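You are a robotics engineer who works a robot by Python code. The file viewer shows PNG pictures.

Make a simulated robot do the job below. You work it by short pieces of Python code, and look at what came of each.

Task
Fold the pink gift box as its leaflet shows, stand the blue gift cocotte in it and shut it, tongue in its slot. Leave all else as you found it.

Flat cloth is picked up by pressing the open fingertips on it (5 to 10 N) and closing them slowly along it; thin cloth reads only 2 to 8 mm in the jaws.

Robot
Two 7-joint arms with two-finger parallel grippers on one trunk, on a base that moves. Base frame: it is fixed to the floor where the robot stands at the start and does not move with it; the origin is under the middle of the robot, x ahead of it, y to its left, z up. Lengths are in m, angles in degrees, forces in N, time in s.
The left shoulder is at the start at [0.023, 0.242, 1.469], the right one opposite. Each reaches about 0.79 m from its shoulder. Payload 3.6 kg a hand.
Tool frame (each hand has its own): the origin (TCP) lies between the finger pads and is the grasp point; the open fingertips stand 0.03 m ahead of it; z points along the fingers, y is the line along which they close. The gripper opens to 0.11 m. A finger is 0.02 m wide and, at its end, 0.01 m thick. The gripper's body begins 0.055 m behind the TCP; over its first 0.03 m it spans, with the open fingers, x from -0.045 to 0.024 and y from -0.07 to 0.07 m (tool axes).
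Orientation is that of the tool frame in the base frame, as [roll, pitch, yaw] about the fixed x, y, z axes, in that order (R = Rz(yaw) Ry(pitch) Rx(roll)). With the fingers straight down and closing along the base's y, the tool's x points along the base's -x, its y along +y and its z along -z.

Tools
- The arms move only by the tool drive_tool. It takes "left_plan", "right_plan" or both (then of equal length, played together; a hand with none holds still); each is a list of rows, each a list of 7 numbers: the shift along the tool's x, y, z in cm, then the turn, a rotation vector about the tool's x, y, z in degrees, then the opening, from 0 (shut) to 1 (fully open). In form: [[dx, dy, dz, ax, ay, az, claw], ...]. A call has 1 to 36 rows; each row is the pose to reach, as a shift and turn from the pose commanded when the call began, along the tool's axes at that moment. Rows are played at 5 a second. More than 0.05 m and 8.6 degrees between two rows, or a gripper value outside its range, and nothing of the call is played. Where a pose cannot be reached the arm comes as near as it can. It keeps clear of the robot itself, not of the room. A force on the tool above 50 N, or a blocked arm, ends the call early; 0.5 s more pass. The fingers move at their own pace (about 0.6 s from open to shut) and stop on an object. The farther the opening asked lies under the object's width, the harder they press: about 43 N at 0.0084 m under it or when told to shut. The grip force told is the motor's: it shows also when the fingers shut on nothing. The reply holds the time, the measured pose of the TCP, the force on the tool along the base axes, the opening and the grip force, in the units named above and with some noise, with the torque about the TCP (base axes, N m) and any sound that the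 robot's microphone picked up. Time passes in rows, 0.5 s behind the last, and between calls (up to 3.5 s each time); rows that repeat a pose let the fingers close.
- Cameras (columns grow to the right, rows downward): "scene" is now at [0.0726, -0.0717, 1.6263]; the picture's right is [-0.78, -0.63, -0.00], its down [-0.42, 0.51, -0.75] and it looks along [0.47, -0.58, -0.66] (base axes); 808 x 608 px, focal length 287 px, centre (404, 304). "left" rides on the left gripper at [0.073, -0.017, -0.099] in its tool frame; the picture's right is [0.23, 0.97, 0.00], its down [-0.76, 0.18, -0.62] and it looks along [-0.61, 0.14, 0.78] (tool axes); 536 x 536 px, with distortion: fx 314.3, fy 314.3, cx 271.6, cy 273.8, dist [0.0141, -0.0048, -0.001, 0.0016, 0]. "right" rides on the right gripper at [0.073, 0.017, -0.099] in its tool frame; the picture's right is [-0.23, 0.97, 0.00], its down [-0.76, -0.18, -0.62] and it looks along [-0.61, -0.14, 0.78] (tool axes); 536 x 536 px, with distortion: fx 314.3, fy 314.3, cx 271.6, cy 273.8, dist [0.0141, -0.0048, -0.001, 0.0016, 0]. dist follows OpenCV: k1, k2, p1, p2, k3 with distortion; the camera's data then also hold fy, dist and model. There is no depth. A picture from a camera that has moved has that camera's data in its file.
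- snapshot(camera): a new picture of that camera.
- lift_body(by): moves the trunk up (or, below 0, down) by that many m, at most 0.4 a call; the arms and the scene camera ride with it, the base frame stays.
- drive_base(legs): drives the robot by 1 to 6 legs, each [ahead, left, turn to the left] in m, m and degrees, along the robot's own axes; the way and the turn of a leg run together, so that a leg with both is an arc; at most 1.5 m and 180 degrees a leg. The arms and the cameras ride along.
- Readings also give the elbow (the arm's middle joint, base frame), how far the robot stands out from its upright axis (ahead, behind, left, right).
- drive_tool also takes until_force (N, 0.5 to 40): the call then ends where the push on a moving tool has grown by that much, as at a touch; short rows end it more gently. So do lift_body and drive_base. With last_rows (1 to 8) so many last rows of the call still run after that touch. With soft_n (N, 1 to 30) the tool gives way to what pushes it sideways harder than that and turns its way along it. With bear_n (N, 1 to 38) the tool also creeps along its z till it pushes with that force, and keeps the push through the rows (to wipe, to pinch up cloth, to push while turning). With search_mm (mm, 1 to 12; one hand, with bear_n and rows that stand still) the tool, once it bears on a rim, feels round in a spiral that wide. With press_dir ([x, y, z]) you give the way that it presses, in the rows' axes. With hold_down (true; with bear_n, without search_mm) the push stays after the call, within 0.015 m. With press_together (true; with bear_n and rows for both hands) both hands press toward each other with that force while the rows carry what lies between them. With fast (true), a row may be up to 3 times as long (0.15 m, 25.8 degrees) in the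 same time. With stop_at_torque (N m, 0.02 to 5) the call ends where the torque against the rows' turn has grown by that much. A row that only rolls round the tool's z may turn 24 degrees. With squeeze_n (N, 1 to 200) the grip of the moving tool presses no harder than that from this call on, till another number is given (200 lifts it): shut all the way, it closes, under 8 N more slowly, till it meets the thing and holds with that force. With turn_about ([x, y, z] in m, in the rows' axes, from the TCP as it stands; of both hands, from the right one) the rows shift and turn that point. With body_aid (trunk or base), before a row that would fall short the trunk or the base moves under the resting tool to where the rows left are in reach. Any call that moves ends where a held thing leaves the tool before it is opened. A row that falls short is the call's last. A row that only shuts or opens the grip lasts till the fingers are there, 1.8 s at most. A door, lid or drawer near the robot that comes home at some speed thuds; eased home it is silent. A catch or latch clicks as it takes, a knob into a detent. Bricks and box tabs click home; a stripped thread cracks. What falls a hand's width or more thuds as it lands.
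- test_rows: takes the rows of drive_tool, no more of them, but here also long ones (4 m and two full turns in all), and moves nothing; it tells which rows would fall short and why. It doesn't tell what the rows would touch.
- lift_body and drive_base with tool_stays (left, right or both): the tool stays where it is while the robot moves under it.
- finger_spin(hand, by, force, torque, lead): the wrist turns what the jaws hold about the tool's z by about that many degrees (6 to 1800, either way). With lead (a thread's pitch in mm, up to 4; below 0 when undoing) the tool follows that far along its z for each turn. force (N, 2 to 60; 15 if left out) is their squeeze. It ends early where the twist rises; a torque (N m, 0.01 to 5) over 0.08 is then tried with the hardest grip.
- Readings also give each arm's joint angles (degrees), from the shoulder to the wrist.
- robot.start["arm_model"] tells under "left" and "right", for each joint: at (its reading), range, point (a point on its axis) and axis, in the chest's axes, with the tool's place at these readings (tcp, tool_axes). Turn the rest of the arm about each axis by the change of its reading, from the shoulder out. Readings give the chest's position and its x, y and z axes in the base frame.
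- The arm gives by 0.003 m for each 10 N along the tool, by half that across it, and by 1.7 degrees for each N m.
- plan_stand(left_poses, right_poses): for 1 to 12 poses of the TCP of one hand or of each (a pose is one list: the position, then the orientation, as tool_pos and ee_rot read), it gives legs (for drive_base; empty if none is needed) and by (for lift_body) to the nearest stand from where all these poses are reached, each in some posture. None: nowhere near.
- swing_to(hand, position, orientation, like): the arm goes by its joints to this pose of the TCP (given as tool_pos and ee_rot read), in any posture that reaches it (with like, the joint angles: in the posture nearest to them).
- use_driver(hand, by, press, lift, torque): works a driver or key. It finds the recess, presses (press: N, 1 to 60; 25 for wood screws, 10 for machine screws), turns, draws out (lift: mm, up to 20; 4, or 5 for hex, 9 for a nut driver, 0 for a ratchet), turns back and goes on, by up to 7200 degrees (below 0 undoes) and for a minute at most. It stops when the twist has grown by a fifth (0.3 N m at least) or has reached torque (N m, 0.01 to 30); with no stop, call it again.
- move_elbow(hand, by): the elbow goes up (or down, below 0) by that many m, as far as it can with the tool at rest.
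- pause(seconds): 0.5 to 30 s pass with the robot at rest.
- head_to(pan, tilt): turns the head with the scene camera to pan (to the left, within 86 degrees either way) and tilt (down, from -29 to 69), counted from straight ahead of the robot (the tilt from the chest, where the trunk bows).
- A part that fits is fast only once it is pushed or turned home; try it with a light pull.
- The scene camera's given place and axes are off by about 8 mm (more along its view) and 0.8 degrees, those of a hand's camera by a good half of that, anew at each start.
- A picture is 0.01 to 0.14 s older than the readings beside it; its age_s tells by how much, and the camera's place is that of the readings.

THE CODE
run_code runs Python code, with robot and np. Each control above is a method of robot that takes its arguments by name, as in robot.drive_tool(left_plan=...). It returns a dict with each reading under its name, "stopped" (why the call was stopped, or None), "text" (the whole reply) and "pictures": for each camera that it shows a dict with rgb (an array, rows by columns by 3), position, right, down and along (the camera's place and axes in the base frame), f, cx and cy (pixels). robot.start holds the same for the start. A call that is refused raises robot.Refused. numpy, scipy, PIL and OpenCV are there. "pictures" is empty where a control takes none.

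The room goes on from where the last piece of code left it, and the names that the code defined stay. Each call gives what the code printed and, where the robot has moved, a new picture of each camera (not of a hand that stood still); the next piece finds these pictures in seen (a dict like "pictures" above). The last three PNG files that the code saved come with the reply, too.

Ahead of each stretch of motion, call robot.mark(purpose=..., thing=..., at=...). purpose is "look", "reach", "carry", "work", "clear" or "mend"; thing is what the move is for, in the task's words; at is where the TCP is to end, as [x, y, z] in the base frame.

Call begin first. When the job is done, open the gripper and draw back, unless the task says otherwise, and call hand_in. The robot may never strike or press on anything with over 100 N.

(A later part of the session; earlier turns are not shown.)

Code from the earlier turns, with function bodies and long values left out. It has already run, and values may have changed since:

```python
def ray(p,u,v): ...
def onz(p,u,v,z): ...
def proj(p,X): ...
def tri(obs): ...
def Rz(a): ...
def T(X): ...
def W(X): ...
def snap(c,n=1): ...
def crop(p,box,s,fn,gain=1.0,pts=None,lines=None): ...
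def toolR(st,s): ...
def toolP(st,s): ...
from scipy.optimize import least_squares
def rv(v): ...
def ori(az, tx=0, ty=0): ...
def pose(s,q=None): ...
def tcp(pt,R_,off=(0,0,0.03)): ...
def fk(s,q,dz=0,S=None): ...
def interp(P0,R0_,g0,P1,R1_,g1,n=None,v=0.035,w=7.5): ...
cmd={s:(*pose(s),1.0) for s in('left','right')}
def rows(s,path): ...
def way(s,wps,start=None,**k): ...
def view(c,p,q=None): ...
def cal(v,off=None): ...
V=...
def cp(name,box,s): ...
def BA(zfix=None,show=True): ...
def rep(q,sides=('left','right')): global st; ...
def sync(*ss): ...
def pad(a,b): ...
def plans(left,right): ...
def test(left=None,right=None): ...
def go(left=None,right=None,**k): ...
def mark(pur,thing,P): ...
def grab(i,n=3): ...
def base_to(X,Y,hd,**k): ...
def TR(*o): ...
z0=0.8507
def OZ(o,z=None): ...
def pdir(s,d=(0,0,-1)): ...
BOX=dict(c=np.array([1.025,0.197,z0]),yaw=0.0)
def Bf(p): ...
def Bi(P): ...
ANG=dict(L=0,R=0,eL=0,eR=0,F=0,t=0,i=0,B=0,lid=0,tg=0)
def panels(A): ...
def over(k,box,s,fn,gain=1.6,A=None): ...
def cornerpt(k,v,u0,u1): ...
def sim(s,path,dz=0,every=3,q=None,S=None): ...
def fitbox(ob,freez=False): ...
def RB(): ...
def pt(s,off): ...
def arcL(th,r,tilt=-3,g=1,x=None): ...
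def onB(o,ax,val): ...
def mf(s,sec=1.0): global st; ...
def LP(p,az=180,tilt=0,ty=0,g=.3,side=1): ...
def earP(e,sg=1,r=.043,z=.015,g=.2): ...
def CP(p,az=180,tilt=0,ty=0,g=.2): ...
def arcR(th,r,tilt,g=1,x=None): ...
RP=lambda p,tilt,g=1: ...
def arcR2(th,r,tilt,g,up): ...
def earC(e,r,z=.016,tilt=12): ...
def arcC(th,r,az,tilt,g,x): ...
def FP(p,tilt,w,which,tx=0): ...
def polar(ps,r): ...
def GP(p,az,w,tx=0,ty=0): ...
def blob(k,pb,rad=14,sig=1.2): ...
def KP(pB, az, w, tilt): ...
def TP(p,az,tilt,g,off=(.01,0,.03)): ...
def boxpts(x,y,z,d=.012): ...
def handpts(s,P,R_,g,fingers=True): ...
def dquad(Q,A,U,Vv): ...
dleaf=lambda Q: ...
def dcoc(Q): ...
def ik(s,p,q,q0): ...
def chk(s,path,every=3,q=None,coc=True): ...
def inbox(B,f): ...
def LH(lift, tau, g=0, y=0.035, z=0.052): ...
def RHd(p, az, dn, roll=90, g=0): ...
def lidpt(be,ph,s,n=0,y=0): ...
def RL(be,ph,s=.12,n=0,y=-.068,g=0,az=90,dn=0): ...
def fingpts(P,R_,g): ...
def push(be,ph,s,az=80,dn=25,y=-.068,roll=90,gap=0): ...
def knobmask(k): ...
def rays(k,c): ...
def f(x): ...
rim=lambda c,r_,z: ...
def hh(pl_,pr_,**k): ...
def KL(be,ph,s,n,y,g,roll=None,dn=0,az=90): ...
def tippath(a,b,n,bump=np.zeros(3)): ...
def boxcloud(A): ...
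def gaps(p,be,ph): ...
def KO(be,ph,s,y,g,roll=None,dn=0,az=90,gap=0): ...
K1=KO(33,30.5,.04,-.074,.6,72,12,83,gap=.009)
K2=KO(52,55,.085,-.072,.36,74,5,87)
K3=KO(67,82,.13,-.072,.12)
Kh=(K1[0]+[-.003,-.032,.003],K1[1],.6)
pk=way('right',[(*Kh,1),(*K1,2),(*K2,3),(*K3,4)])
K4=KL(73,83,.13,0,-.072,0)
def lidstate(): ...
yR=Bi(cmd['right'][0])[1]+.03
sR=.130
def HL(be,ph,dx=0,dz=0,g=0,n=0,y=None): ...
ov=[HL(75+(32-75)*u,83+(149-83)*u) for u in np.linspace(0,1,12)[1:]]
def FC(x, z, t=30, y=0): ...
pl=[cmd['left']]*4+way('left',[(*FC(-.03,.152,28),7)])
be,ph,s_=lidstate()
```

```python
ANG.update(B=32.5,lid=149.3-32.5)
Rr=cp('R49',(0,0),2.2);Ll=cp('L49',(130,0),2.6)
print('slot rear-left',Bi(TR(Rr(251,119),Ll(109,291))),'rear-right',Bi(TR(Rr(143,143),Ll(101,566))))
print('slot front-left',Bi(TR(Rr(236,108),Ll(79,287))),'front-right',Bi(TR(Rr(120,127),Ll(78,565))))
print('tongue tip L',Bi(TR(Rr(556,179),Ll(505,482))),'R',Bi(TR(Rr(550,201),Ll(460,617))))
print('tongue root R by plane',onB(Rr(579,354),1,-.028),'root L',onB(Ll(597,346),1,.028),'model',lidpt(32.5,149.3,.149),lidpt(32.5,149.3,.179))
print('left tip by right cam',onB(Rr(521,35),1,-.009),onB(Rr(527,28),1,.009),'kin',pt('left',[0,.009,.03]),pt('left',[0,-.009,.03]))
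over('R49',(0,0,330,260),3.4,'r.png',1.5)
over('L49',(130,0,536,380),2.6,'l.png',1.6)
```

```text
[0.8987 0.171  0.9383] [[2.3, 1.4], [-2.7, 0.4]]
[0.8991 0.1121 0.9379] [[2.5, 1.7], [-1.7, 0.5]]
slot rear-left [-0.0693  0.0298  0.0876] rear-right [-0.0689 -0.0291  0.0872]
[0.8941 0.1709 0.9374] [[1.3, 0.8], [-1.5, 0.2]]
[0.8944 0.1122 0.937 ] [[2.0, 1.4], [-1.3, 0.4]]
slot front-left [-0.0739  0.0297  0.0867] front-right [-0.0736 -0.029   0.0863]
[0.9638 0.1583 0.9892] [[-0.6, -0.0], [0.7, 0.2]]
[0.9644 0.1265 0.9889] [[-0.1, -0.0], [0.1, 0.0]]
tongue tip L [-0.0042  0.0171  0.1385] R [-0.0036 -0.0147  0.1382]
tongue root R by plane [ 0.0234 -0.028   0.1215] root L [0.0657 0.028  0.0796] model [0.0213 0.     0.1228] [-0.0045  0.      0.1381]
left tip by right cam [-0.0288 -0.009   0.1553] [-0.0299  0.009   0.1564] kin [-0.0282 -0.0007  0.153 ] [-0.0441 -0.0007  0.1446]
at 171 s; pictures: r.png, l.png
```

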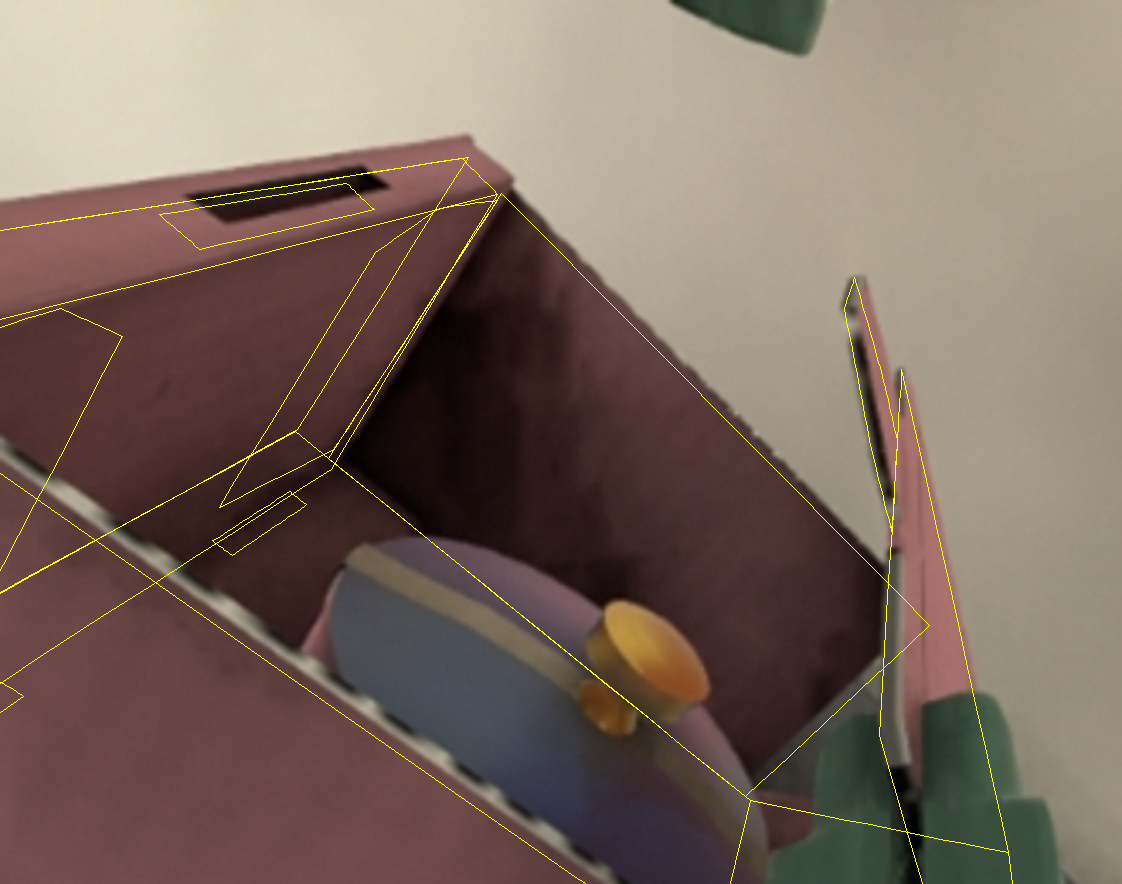

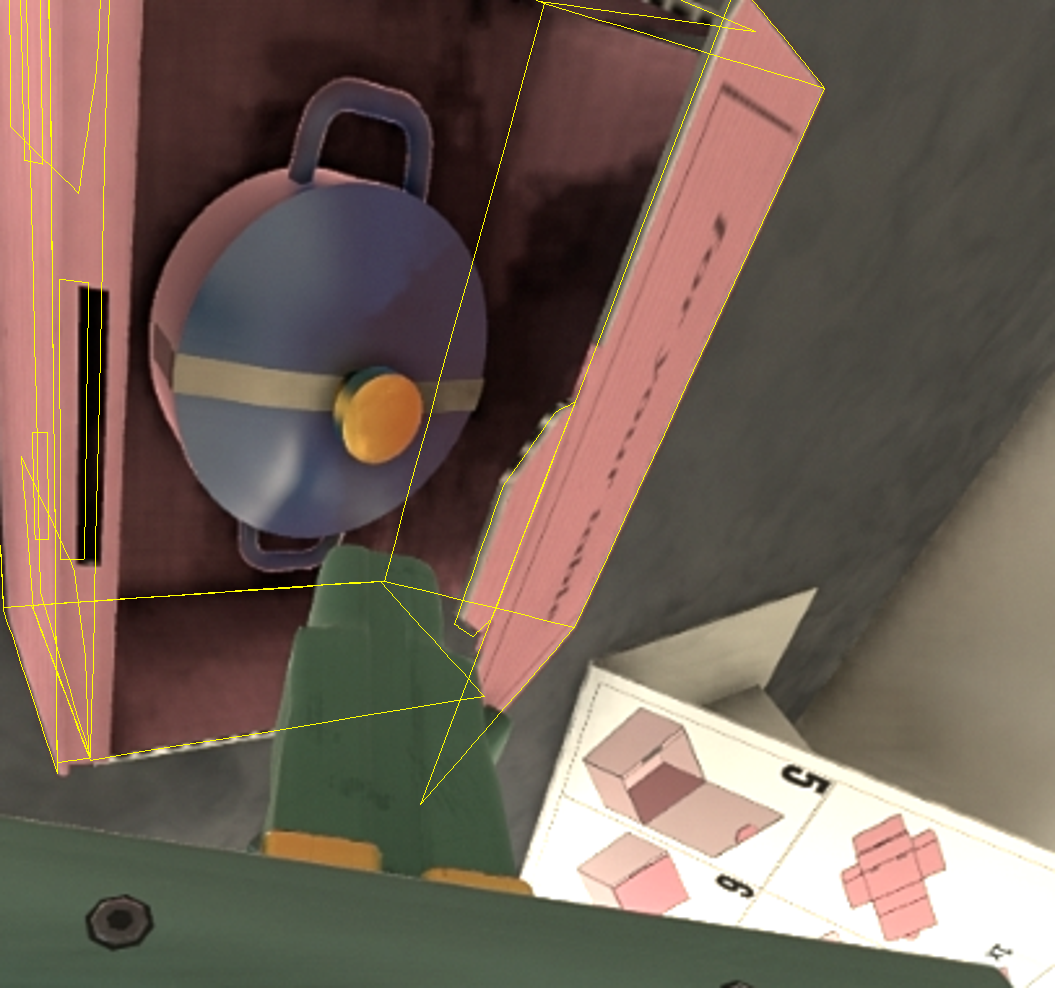

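```python
C=np.array([.022,.1225])
def TF(ps,t,r_=.020):
    a=np.radians(ps);p=C+r_*np.array([np.cos(a),np.sin(a)])+.0015*np.array([np.sin(a),-np.cos(a)]);return FC(*p,t)
pl=way('left',[(*FC(.001,.152,29),2),(*FC(.004,.140,30),1),(*TF(180,30,.018),1)]+[(*TF(ps,t),1) for ps,t in((205,31),(230,32),(250,33),(268,33),(281,33))])
chk('left',pl,5,coc=False)
mark('work','pink gift box, tongue',pl[-1][0])
r=go(left=pl)
grab(50);ANG['tg']=281-149.3
over('R50',(130,60,330,260),5,'r.png',1.5)
crop(V['L50'],(130,0,536,380),2.6,'l.png',1.6)
```

```text
l 4 [ 36.  37. -70. 119.  49. -85. -23.] e0.0 elb [0.617 0.312 1.147] leaf 0.299/0.387  tab 0.106/0.207
l 8 [ 37.  34. -70. 113.  45. -79. -25.] e0.0 elb [0.626 0.305 1.142] leaf 0.278/0.367  tab 0.093/0.191
t 172.8 stopped: None
left tip [0.9857 0.1402 0.9491] dcmd [ 1.  -0.9  0.8] F [-2.3 -0.3 -1.3] M [ 0.02  0.12 -0.01] open 0.0001 24.6 elb [0.625 0.303 1.144] q [36.3, 34.1, -69.5, 113.1, 45.4, -79.7, -25.8]
right tip [1.0076 0.0685 0.9648] dcmd [ 0.9 -2.1  1. ] F [ 1.8 -1.6  2.8] M [-0.07 -0.01 -0.26] open 0.0019 26.6 elb [ 0.783 -0.318  1.051] q [-7.6, -3.1, -5.9, 88.0, 111.4, -61.9, 33.4]
  > left joints allow a turn about the tool's z of: [210.0, -170.0]
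  > stops so far: 1
at 173 s; pictures: scene, left, r.png, l.png
```

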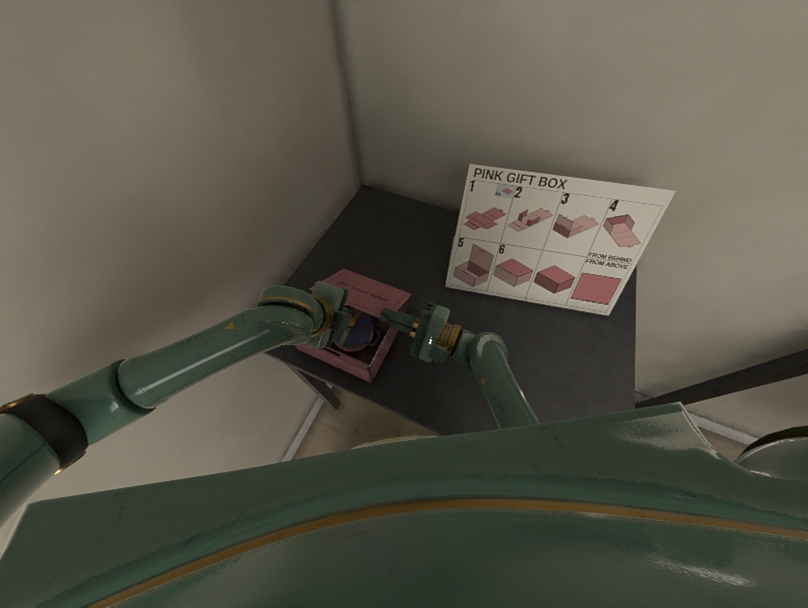

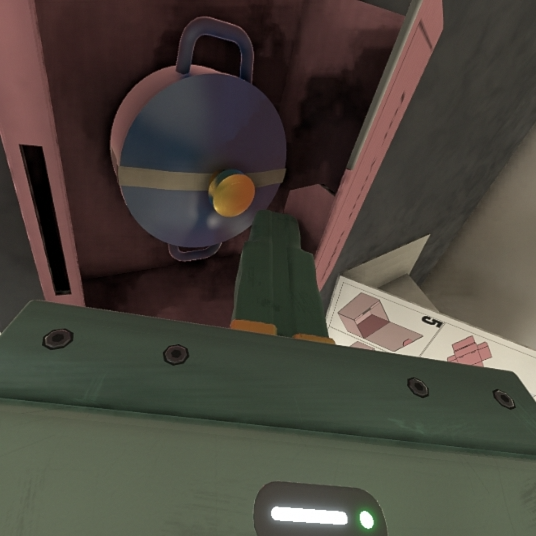

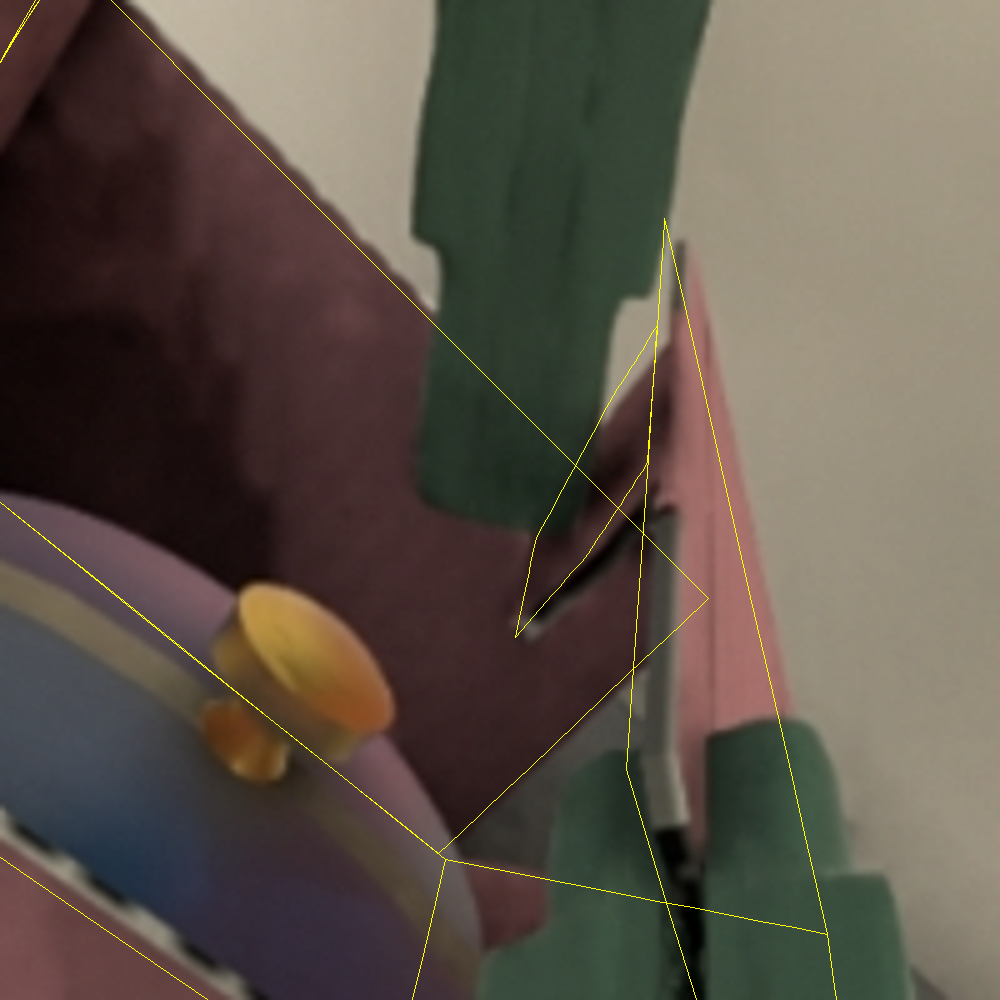

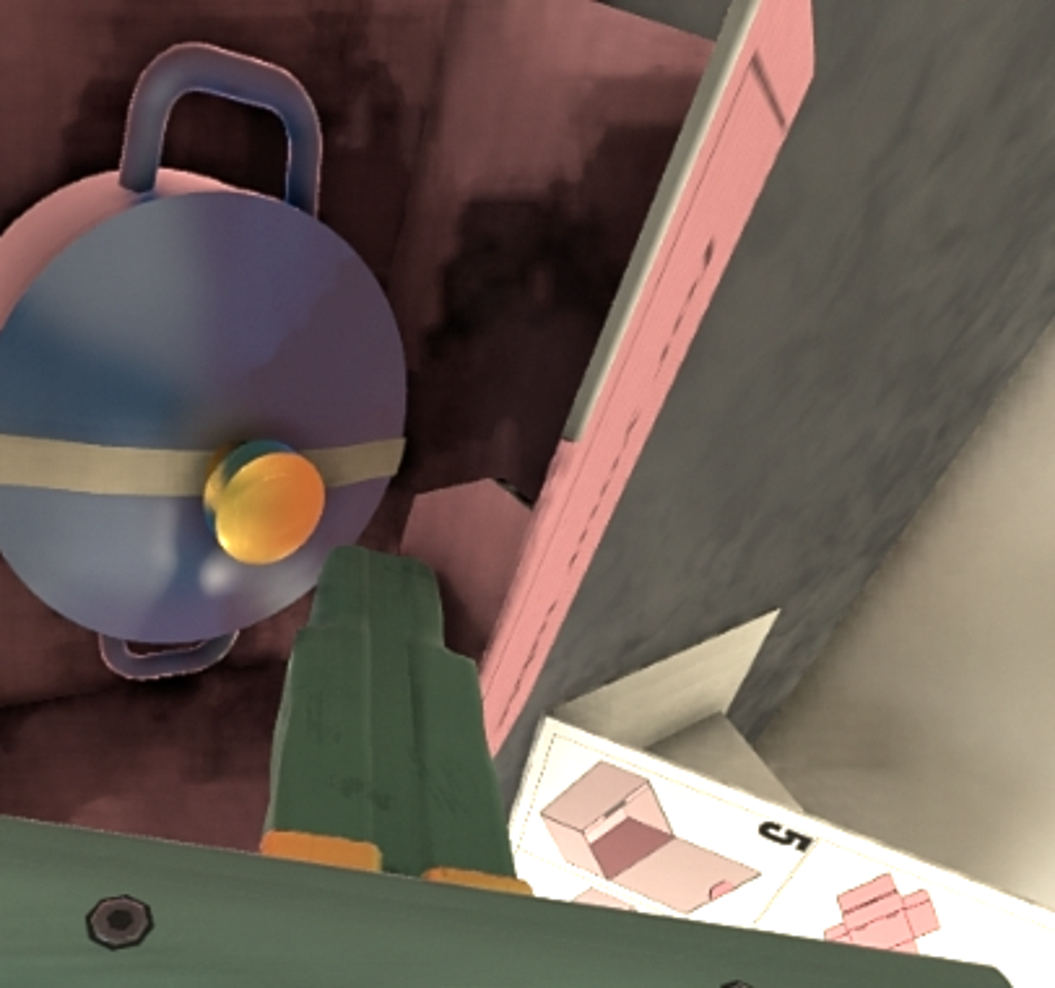

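```python
Rr=cp('R50',(130,60),5);Ll=cp('L50',(130,0),2.6)
a,b=onB(Rr(664,510),1,-.028),onB(Rr(530,630),1,-.016);print(a,b,np.linalg.norm((b-a)[[0,2]]),np.degrees(np.arctan2(b[2]-a[2],b[0]-a[0]))%360-149.3)
crop(V['R50'],(20,20,180,100),7,'r.png',1.6)
crop(V['L50'],(0,120,140,310),5,'l.png',1.6)
```

```text
[ 0.0261 -0.028   0.1205] [ 0.0278 -0.016   0.0952] 0.025380289214359367 124.57612433205065
at 173 s; pictures: r.png, l.png
```

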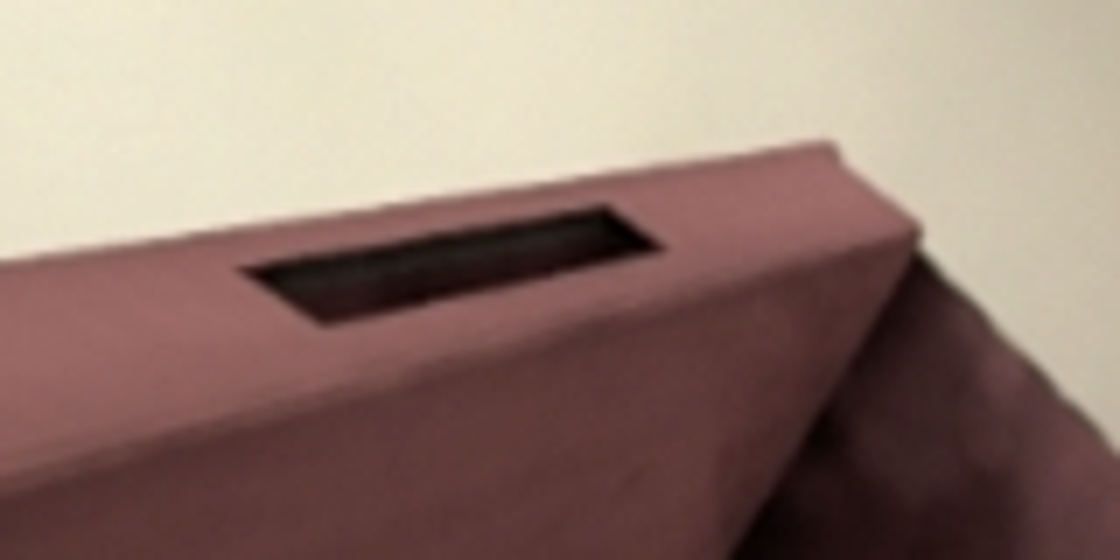

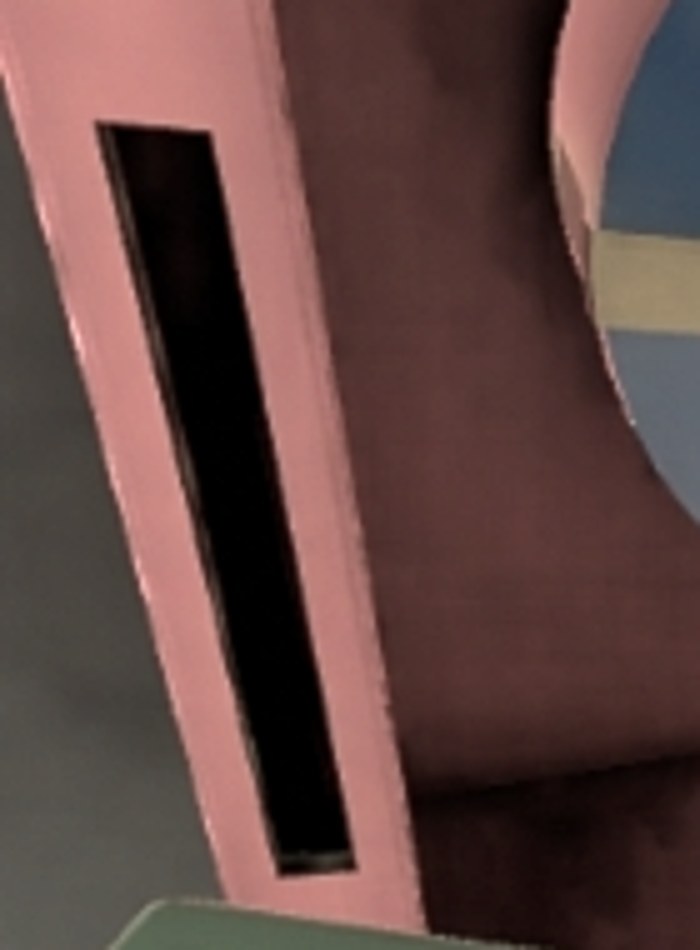

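```python
Rr=cp('R50',(20,20),7);Ll=cp('L50',(0,120),5)
for n_,a,b in(('rear-left',(665,248),(213,131)),('rear-right',(323,326),(357,871)),('front-left',(608,205),(96,121)),('front-right',(238,268),(277,877))): print(n_,Bi(TR(Rr(*a),Ll(*b))))
def both(be,ph,ps,t,r_,dx=0):
    global C
    C=lidpt(be,ph,.1475)[[0,2]]+[dx,0];return TF(ps,t,r_),HL(be,ph)
us=np.linspace(0,1,9)[1:];us=us*us*(3-2*us)*.5+us*.5
pp=[both(32+(84.5-32)*u,149+16*u,278+(254-278)*u,33-8*u,.020-.004*u) for u in us]
pl,pr=[p[0] for p in pp],[p[1] for p in pp]
chk('left',pl,4,coc=False);chk('right',pr,4,coc=False);test(left=pl,right=pr+[HL(86,169),HL(90,174)])
```

```text
[0.9021 0.1724 0.9371] [[1.7, 1.6], [-4.2, 0.7]]
rear-left [-0.0659  0.0312  0.0864]
[0.9014 0.1136 0.9371] [[1.3, 1.2], [-1.6, 0.7]]
rear-right [-0.0666 -0.0276  0.0864]
[0.897  0.1725 0.9363] [[1.3, 1.3], [-3.5, 0.6]]
front-left [-0.071   0.0313  0.0856]
[0.8962 0.1138 0.9362] [[1.2, 1.3], [-1.5, 0.7]]
front-right [-0.0718 -0.0274  0.0855]
l 3 [ 35.  39. -70. 121.  50. -87. -21.] e0.0 elb [0.606 0.316 1.149] leaf 0.314/0.401  tab 0.105/0.209
l 7 [ 33.  44. -71. 128.  53. -91. -18.] e0.0 elb [0.58  0.326 1.157] leaf 0.351/0.433  tab 0.102/0.211
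r 3 [-13.  -5.  -8.  94. 107. -61.  27.] e0.0 elb [ 0.754 -0.325  1.054] leaf 0.192/0.222  tab 0.053/0.075
r 7 [-19.  -9.  -9.  97. 105. -61.  15.] e0.0 elb [ 0.717 -0.325  1.064] leaf 0.227/0.258  tab 0.051/0.071
test: every row is in reach
at 173 s; pictures: scene
```

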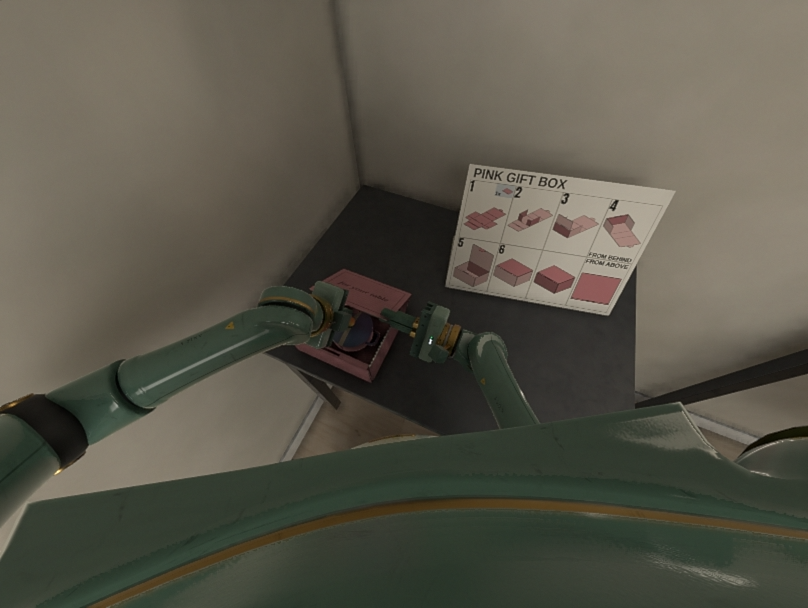

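```python
BOX['c']=np.array([.9702,.1414,z0]);BOX['yaw']=-.2
us=np.linspace(0,1,10)[1:];us=us*us*(3-2*us)*.5+us*.5
pp=[both(33+(84.5-33)*u,149+17.5*u,275+(255-275)*u,33-8*u,.020-.003*u) for u in us]
pl,pr=[p[0] for p in pp],[p[1] for p in pp]
mark('work','pink gift box, lid and tongue',pr[-1][0])
r=go(left=pl,right=pr)
grab(51);ANG.update(B=84.5,lid=82,tg=88)
crop(V['R51'],(150,80,310,240),6.5,'r.png',1.6)
crop(V['L51'],(180,80,400,340),4,'l.png',1.6)
over('S51',(220,190,500,420),3.6,'s.png',1.6)
```

```text
t 175.1 stopped: None
left tip [0.8972 0.1411 0.9542] dcmd [ 0.1 -0.6  2.3] F [-0.3 -0.3  0.9] M [-0.01  0.05  0.02] open 0.0001 24.7 elb [0.577 0.325 1.154] q [32.5, 43.6, -70.3, 127.2, 52.0, -90.0, -18.7]
right tip [0.9286 0.0713 0.9674] dcmd [ 0.3  0.5 -0.2] F [ 1.1 -2.4 -0.3] M [-0.03 -0.05 -0.23] open 0.0019 26.8 elb [ 0.734 -0.348  1.056] q [-18.2, -3.1, -14.0, 96.0, 109.2, -53.0, 9.1]
  > left joints allow a turn about the tool's z of: [200.0, -220.0]
  > right joints allow a turn about the tool's z of: [210.0, 0.0]
  > stops so far: 1
at 175 s; pictures: scene, right, left, r.png, l.png, s.png
```

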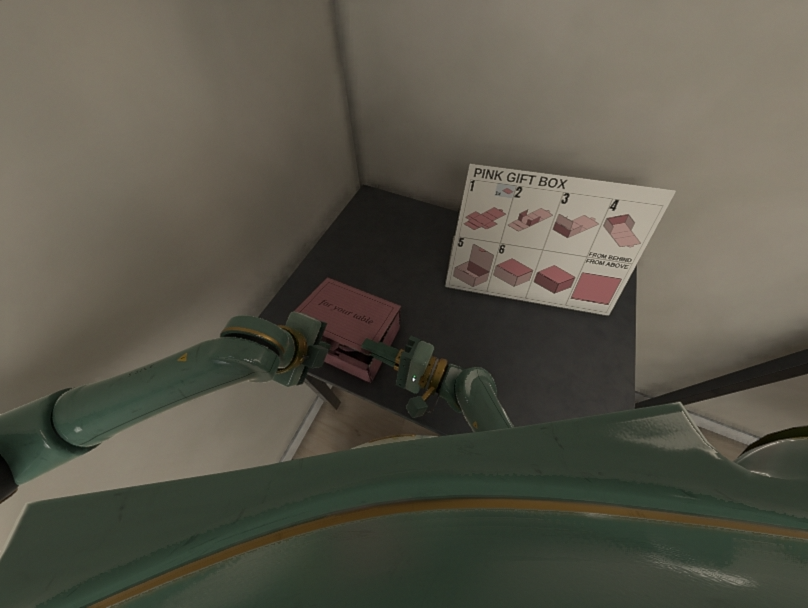

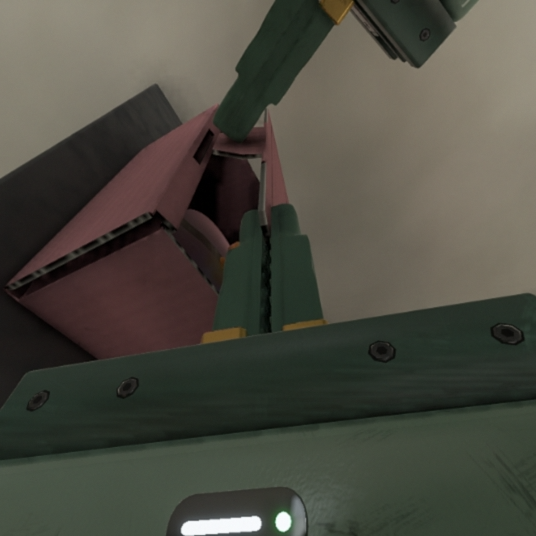

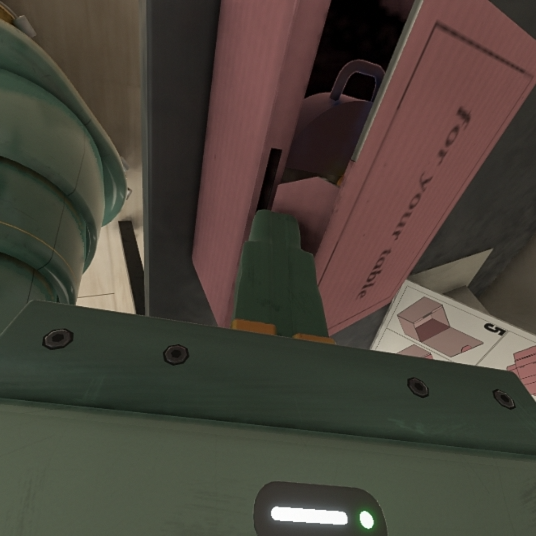

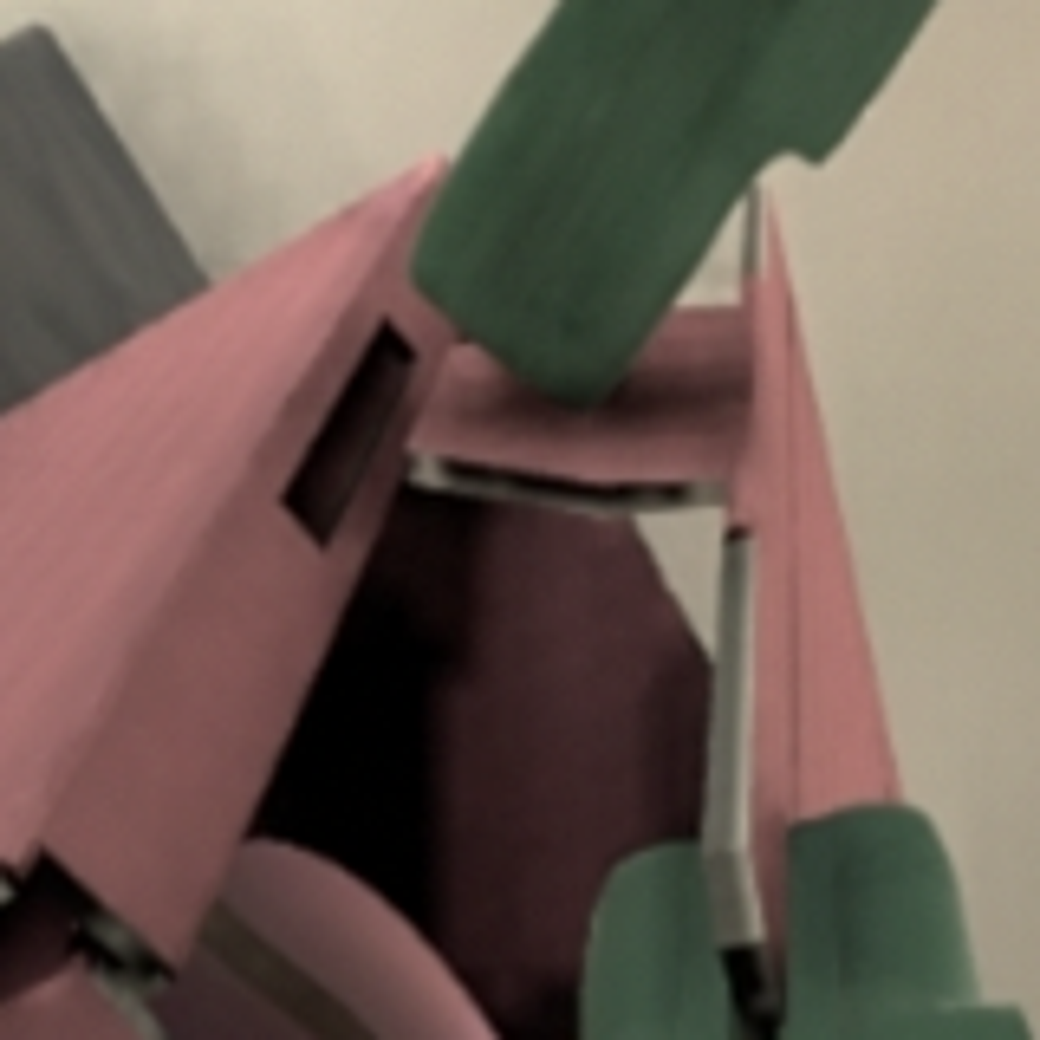

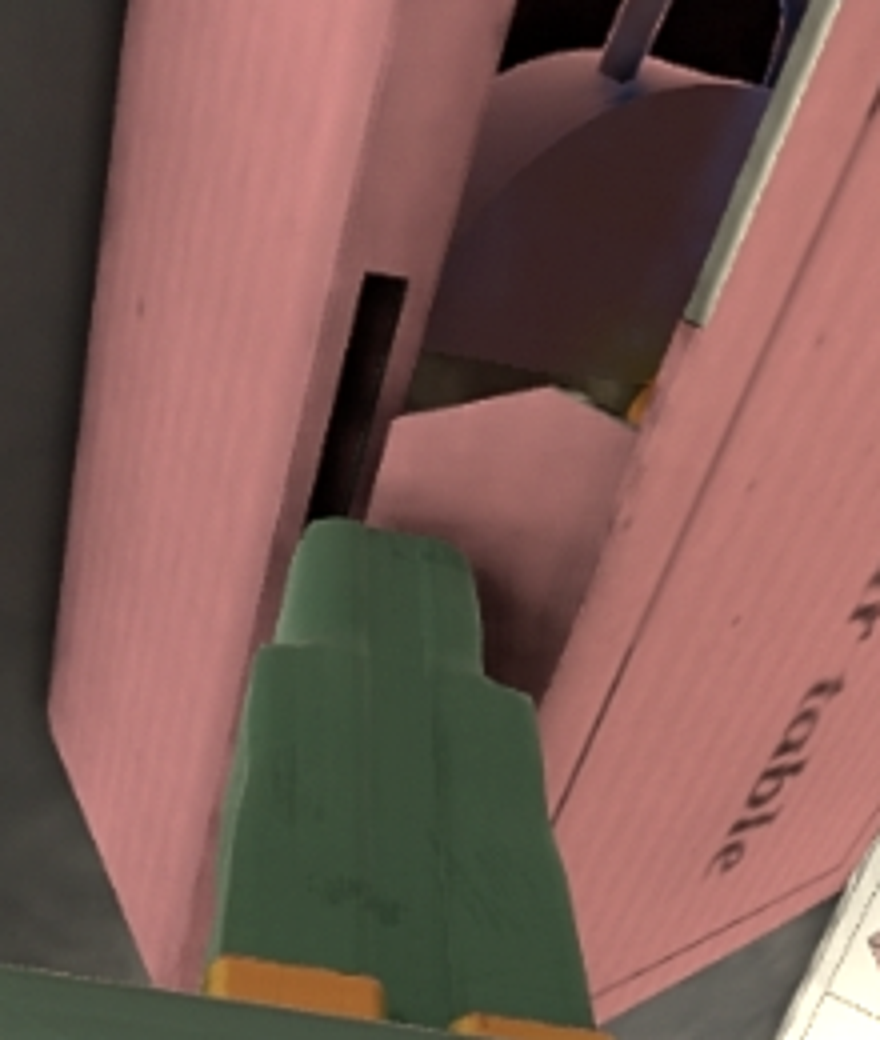

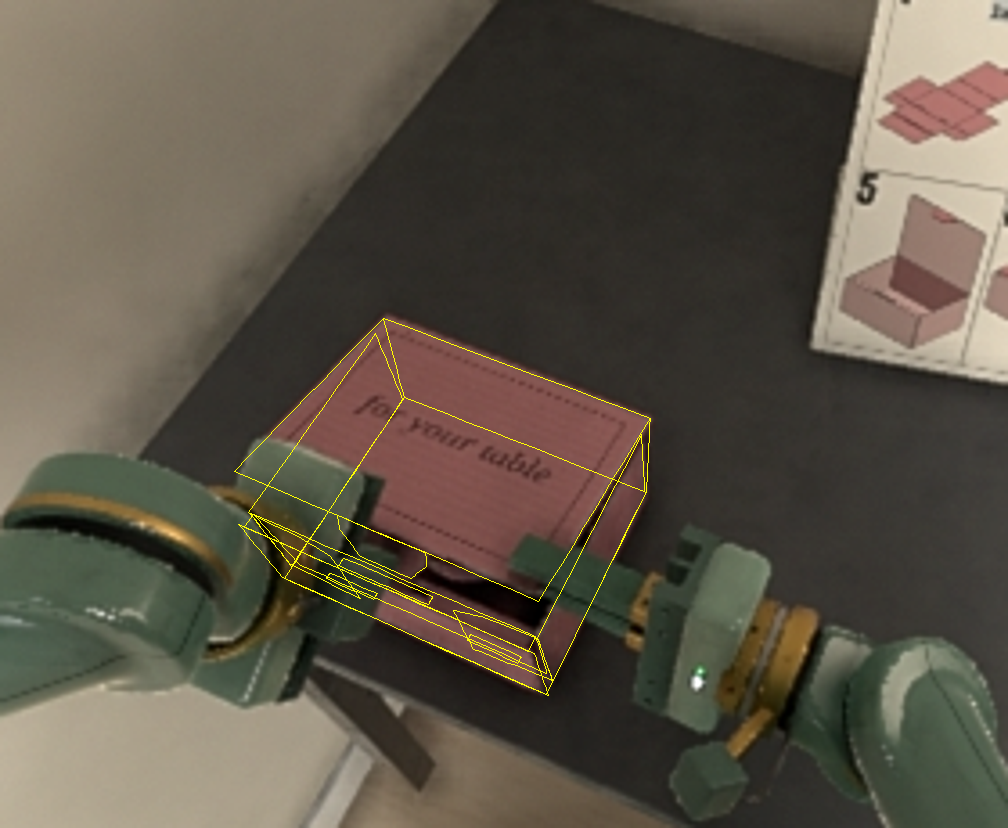

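```python
Rr=cp('R51',(150,80),6.5);Ll=cp('L51',(180,80),4)
print('slot FL',Bi(TR(Rr(385,315),Ll(364,271))));print('slot RL',Bi(TR(Rr(418,353),Ll(408,278))))
print('tongue outer tip L',Bi(TR(Rr(452,345),Ll(393,419))))
print('slot FR,RR (plane)',onB(Rr(280,501),1,-.0285),onB(Rr(325,550),1,-.0285))
print('slot FL,RL (plane)',onB(Rr(385,315),1,.030),onB(Rr(418,353),1,.030))
print('tip R outer, inner',onB(Rr(407,449),1,-.0152),onB(Rr(410,486),1,-.0152),'tip L outer',onB(Rr(452,345),1,.0168))
print('root',onB(Rr(738,495),1,-.027),'finger corners',onB(Rr(580,408),1,-.009),onB(Rr(410,275),1,-.009))
```

```text
[0.8956 0.1736 0.9371] [[0.7, 0.5], [-1.2, -0.3]]
slot FL [-0.0748  0.0319  0.0864]
[0.9004 0.1737 0.9382] [[0.9, 0.6], [-1.5, -0.4]]
slot RL [-0.0699  0.032   0.0875]
[0.8989 0.1602 0.9453] [[0.8, 0.5], [-1.2, -0.3]]
tongue outer tip L [-0.0714  0.0186  0.0946]
slot FR,RR (plane) [-0.0761 -0.0285  0.0872] [-0.0711 -0.0285  0.0882]
slot FL,RL (plane) [-0.0755  0.03    0.0867] [-0.0708  0.03    0.0877]
tip R outer, inner [-0.0722 -0.0152  0.0948] [-0.0694 -0.0152  0.0933] tip L outer [-0.0722  0.0168  0.0947]
root [-0.0592 -0.027   0.1207] finger corners [-0.067  -0.009   0.1086] [-0.0829 -0.009   0.1012]
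at 175 s; pictures: none, as the robot has not moved
```

```python
LS=[84.5,166.5]
def dC(dx,dz):
    t=lidpt(*LS,.1475)[[0,2]]+[dx,dz];o=least_squares(lambda a:(lidpt(*a,.1475)[[0,2]]-t)*1000,LS);print('be,ph',o.x);return list(o.x)
def dL(dx,dz): P,R_,g=cmd['left'];return (P+RB()@[dx,0,dz],R_,g)
LS=dC(-.0073,-.0030)
r=go(left=way('left',[(*dL(-.0057,-.0071),3)]),right=way('right',[(*HL(*LS),3)]))
grab(52)
crop(V['R52'],(180,100,280,190),10,'r.png',1.6)
crop(V['L52'],(220,110,360,260),6,'l.png',1.6)
```

```text
be,ph [ 88.8089 167.8473]
t 176.1 stopped: None
left tip [0.8902 0.1404 0.9463] dcmd [-1.2 -1.2  1.5] F [-1.1  0.   0.4] M [-0.01 -0.02 -0.03] open 0.0001 25.0 elb [0.571 0.327 1.152] q [31.4, 44.1, -70.8, 126.9, 50.2, -88.5, -19.2]
right tip [0.9222 0.0693 0.9642] dcmd [ 1.1 -1.6 -0.8] F [ 1.1 -1.2  0. ] M [-0.02 -0.07 -0.26] open 0.0019 26.1 elb [ 0.727 -0.346  1.06 ] q [-19.0, -3.7, -14.0, 95.8, 109.4, -53.3, 6.6]
  > left joints allow a turn about the tool's z of: [200.0, -220.0]
  > right joints allow a turn about the tool's z of: [210.0, 0.0]
  > stops so far: 1
at 176 s; pictures: scene, right, left, r.png, l.png
```

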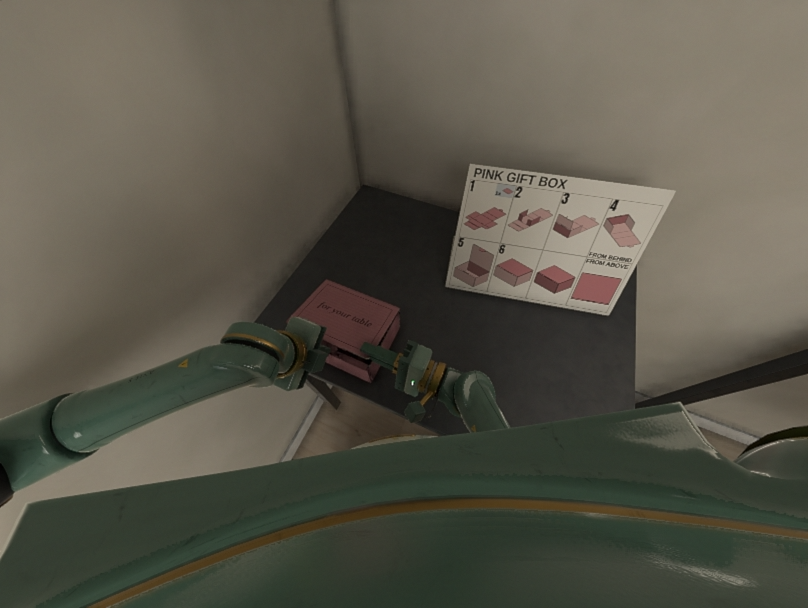

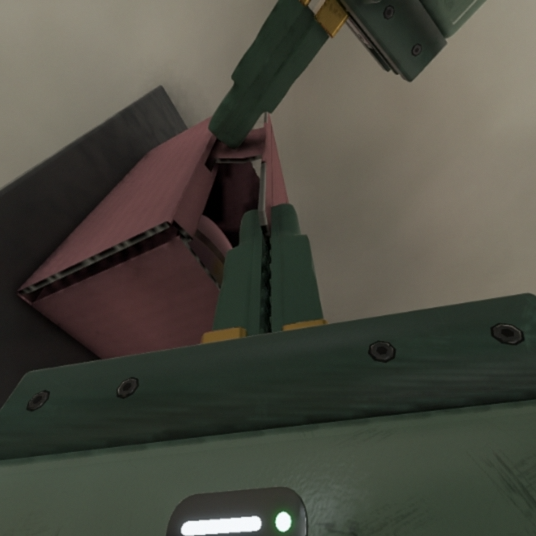

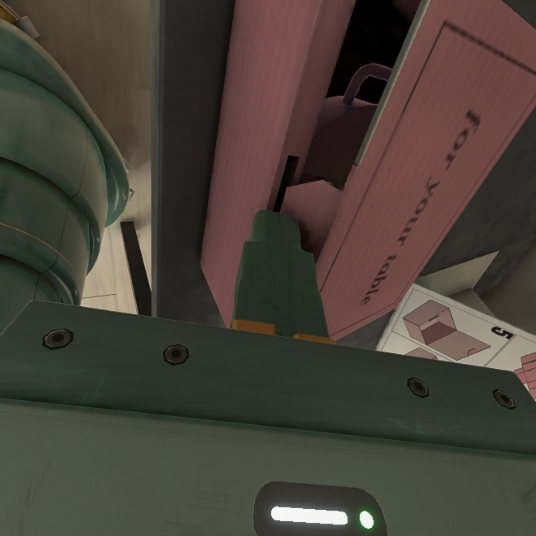

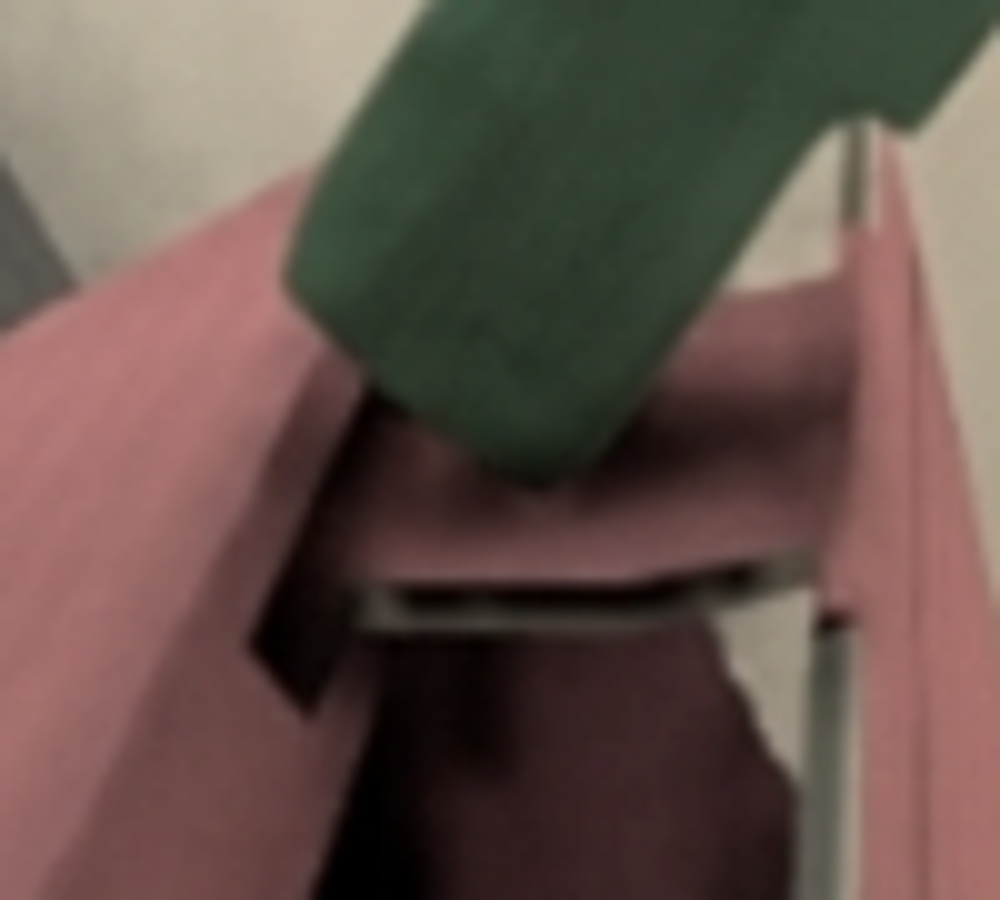

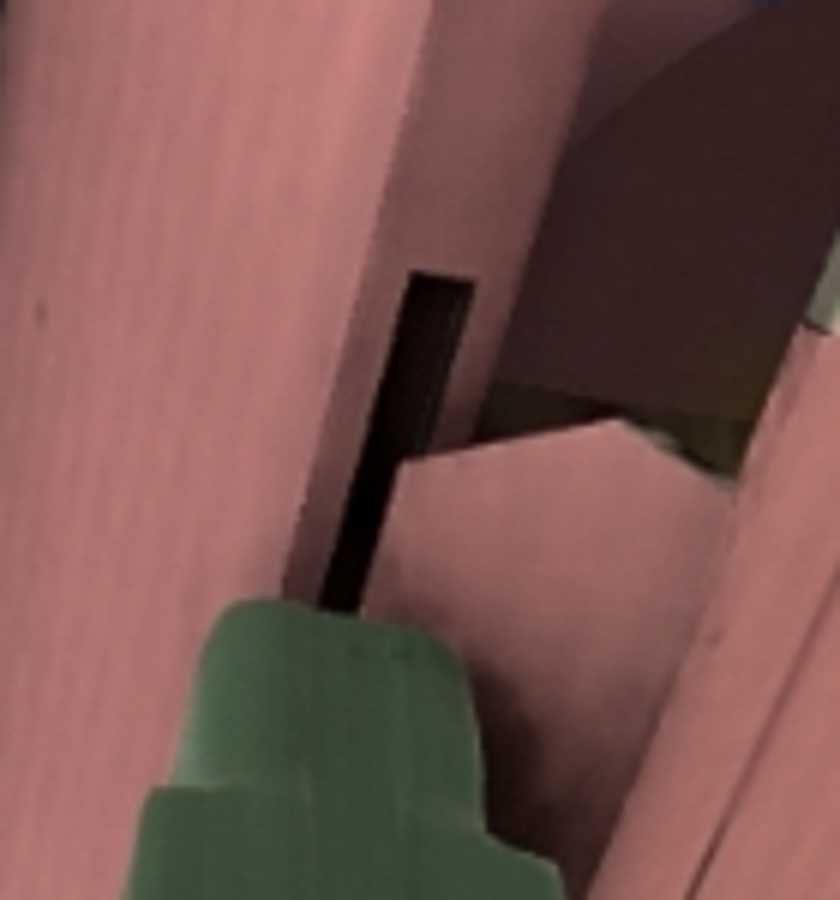

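```python
Rr=cp('R52',(180,100),10);Ll=cp('L52',(220,110),6);yc=.0012
print('R: slot FR,RR',onB(Rr(246,645),1,yc-.0294),onB(Rr(312,720),1,yc-.0294))
print('R: tip R outer, inner',onB(Rr(340,585),1,yc-.016),onB(Rr(348,640),1,yc-.016),'root',onB(Rr(835,560),1,yc-.028),'finger',onB(Rr(545,488),1,-.010))
print('L: slot FL,RL',onB(Ll(411,269),1,yc+.0294),onB(Ll(476,281),1,yc+.0294),'tip',onB(Ll(401,462),1,yc+.016))
print('L by z',onB(Ll(411,269),2,.0866),onB(Ll(476,281),2,.0876),'tip',onB(Ll(401,462),2,.0895))
```

```text
R: slot FR,RR [-0.0751 -0.0282  0.0857] [-0.07   -0.0282  0.0867]
R: tip R outer, inner [-0.0726 -0.0148  0.088 ] [-0.0696 -0.0148  0.0867] root [-0.0651 -0.0268  0.1167] finger [-0.0711 -0.01    0.1004]
L: slot FL,RL [-0.0747  0.0306  0.0839] [-0.0698  0.0306  0.0852] tip [-0.0734  0.0172  0.0876]
L by z [-0.0764  0.0316  0.0866] [-0.0714  0.0314  0.0876] tip [-0.0747  0.0181  0.0895]
at 176 s; pictures: none, as the robot has not moved
```

```python
L1=dC(-.0005,-.003);L2=dC(-.0018,-.008)
r=go(left=way('left',[(*dL(-.0009,-.002),2),(*dL(-.0022,-.0045),2)]),right=way('right',[(*HL(*L1),2),(*HL(*L2),2)]))
LS=L2
grab(53)
crop(V['R53'],(180,100,280,190),10,'r.png',1.8)
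crop(V['L53'],(220,110,360,260),6,'l.png',1.6)
```

```text
be,ph [ 88.7344 169.0358]
be,ph [ 89.0104 171.0112]
t 177.4 stopped: None
left tip [0.8899 0.1404 0.942 ] dcmd [ 0.7 -1.3  1.7] F [0.6 0.4 1.1] M [-0.    0.01  0.02] open 0.0001 24.6 elb [0.573 0.32  1.153] q [30.8, 44.2, -71.1, 126.7, 49.1, -87.7, -19.4]
right tip [0.9204 0.0706 0.9572] dcmd [ 1.  -0.3 -0.8] F [ 1.6 -0.   1. ] M [ 0.02 -0.1  -0.24] open 0.0019 27.3 elb [ 0.733 -0.349  1.06 ] q [-18.6, -3.2, -14.5, 94.1, 111.1, -52.9, 1.5]
  > left joints allow a turn about the tool's z of: [200.0, -220.0]
  > right joints allow a turn about the tool's z of: [210.0, 0.0]
  > stops so far: 1
at 177 s; pictures: scene, right, left, r.png, l.png
```

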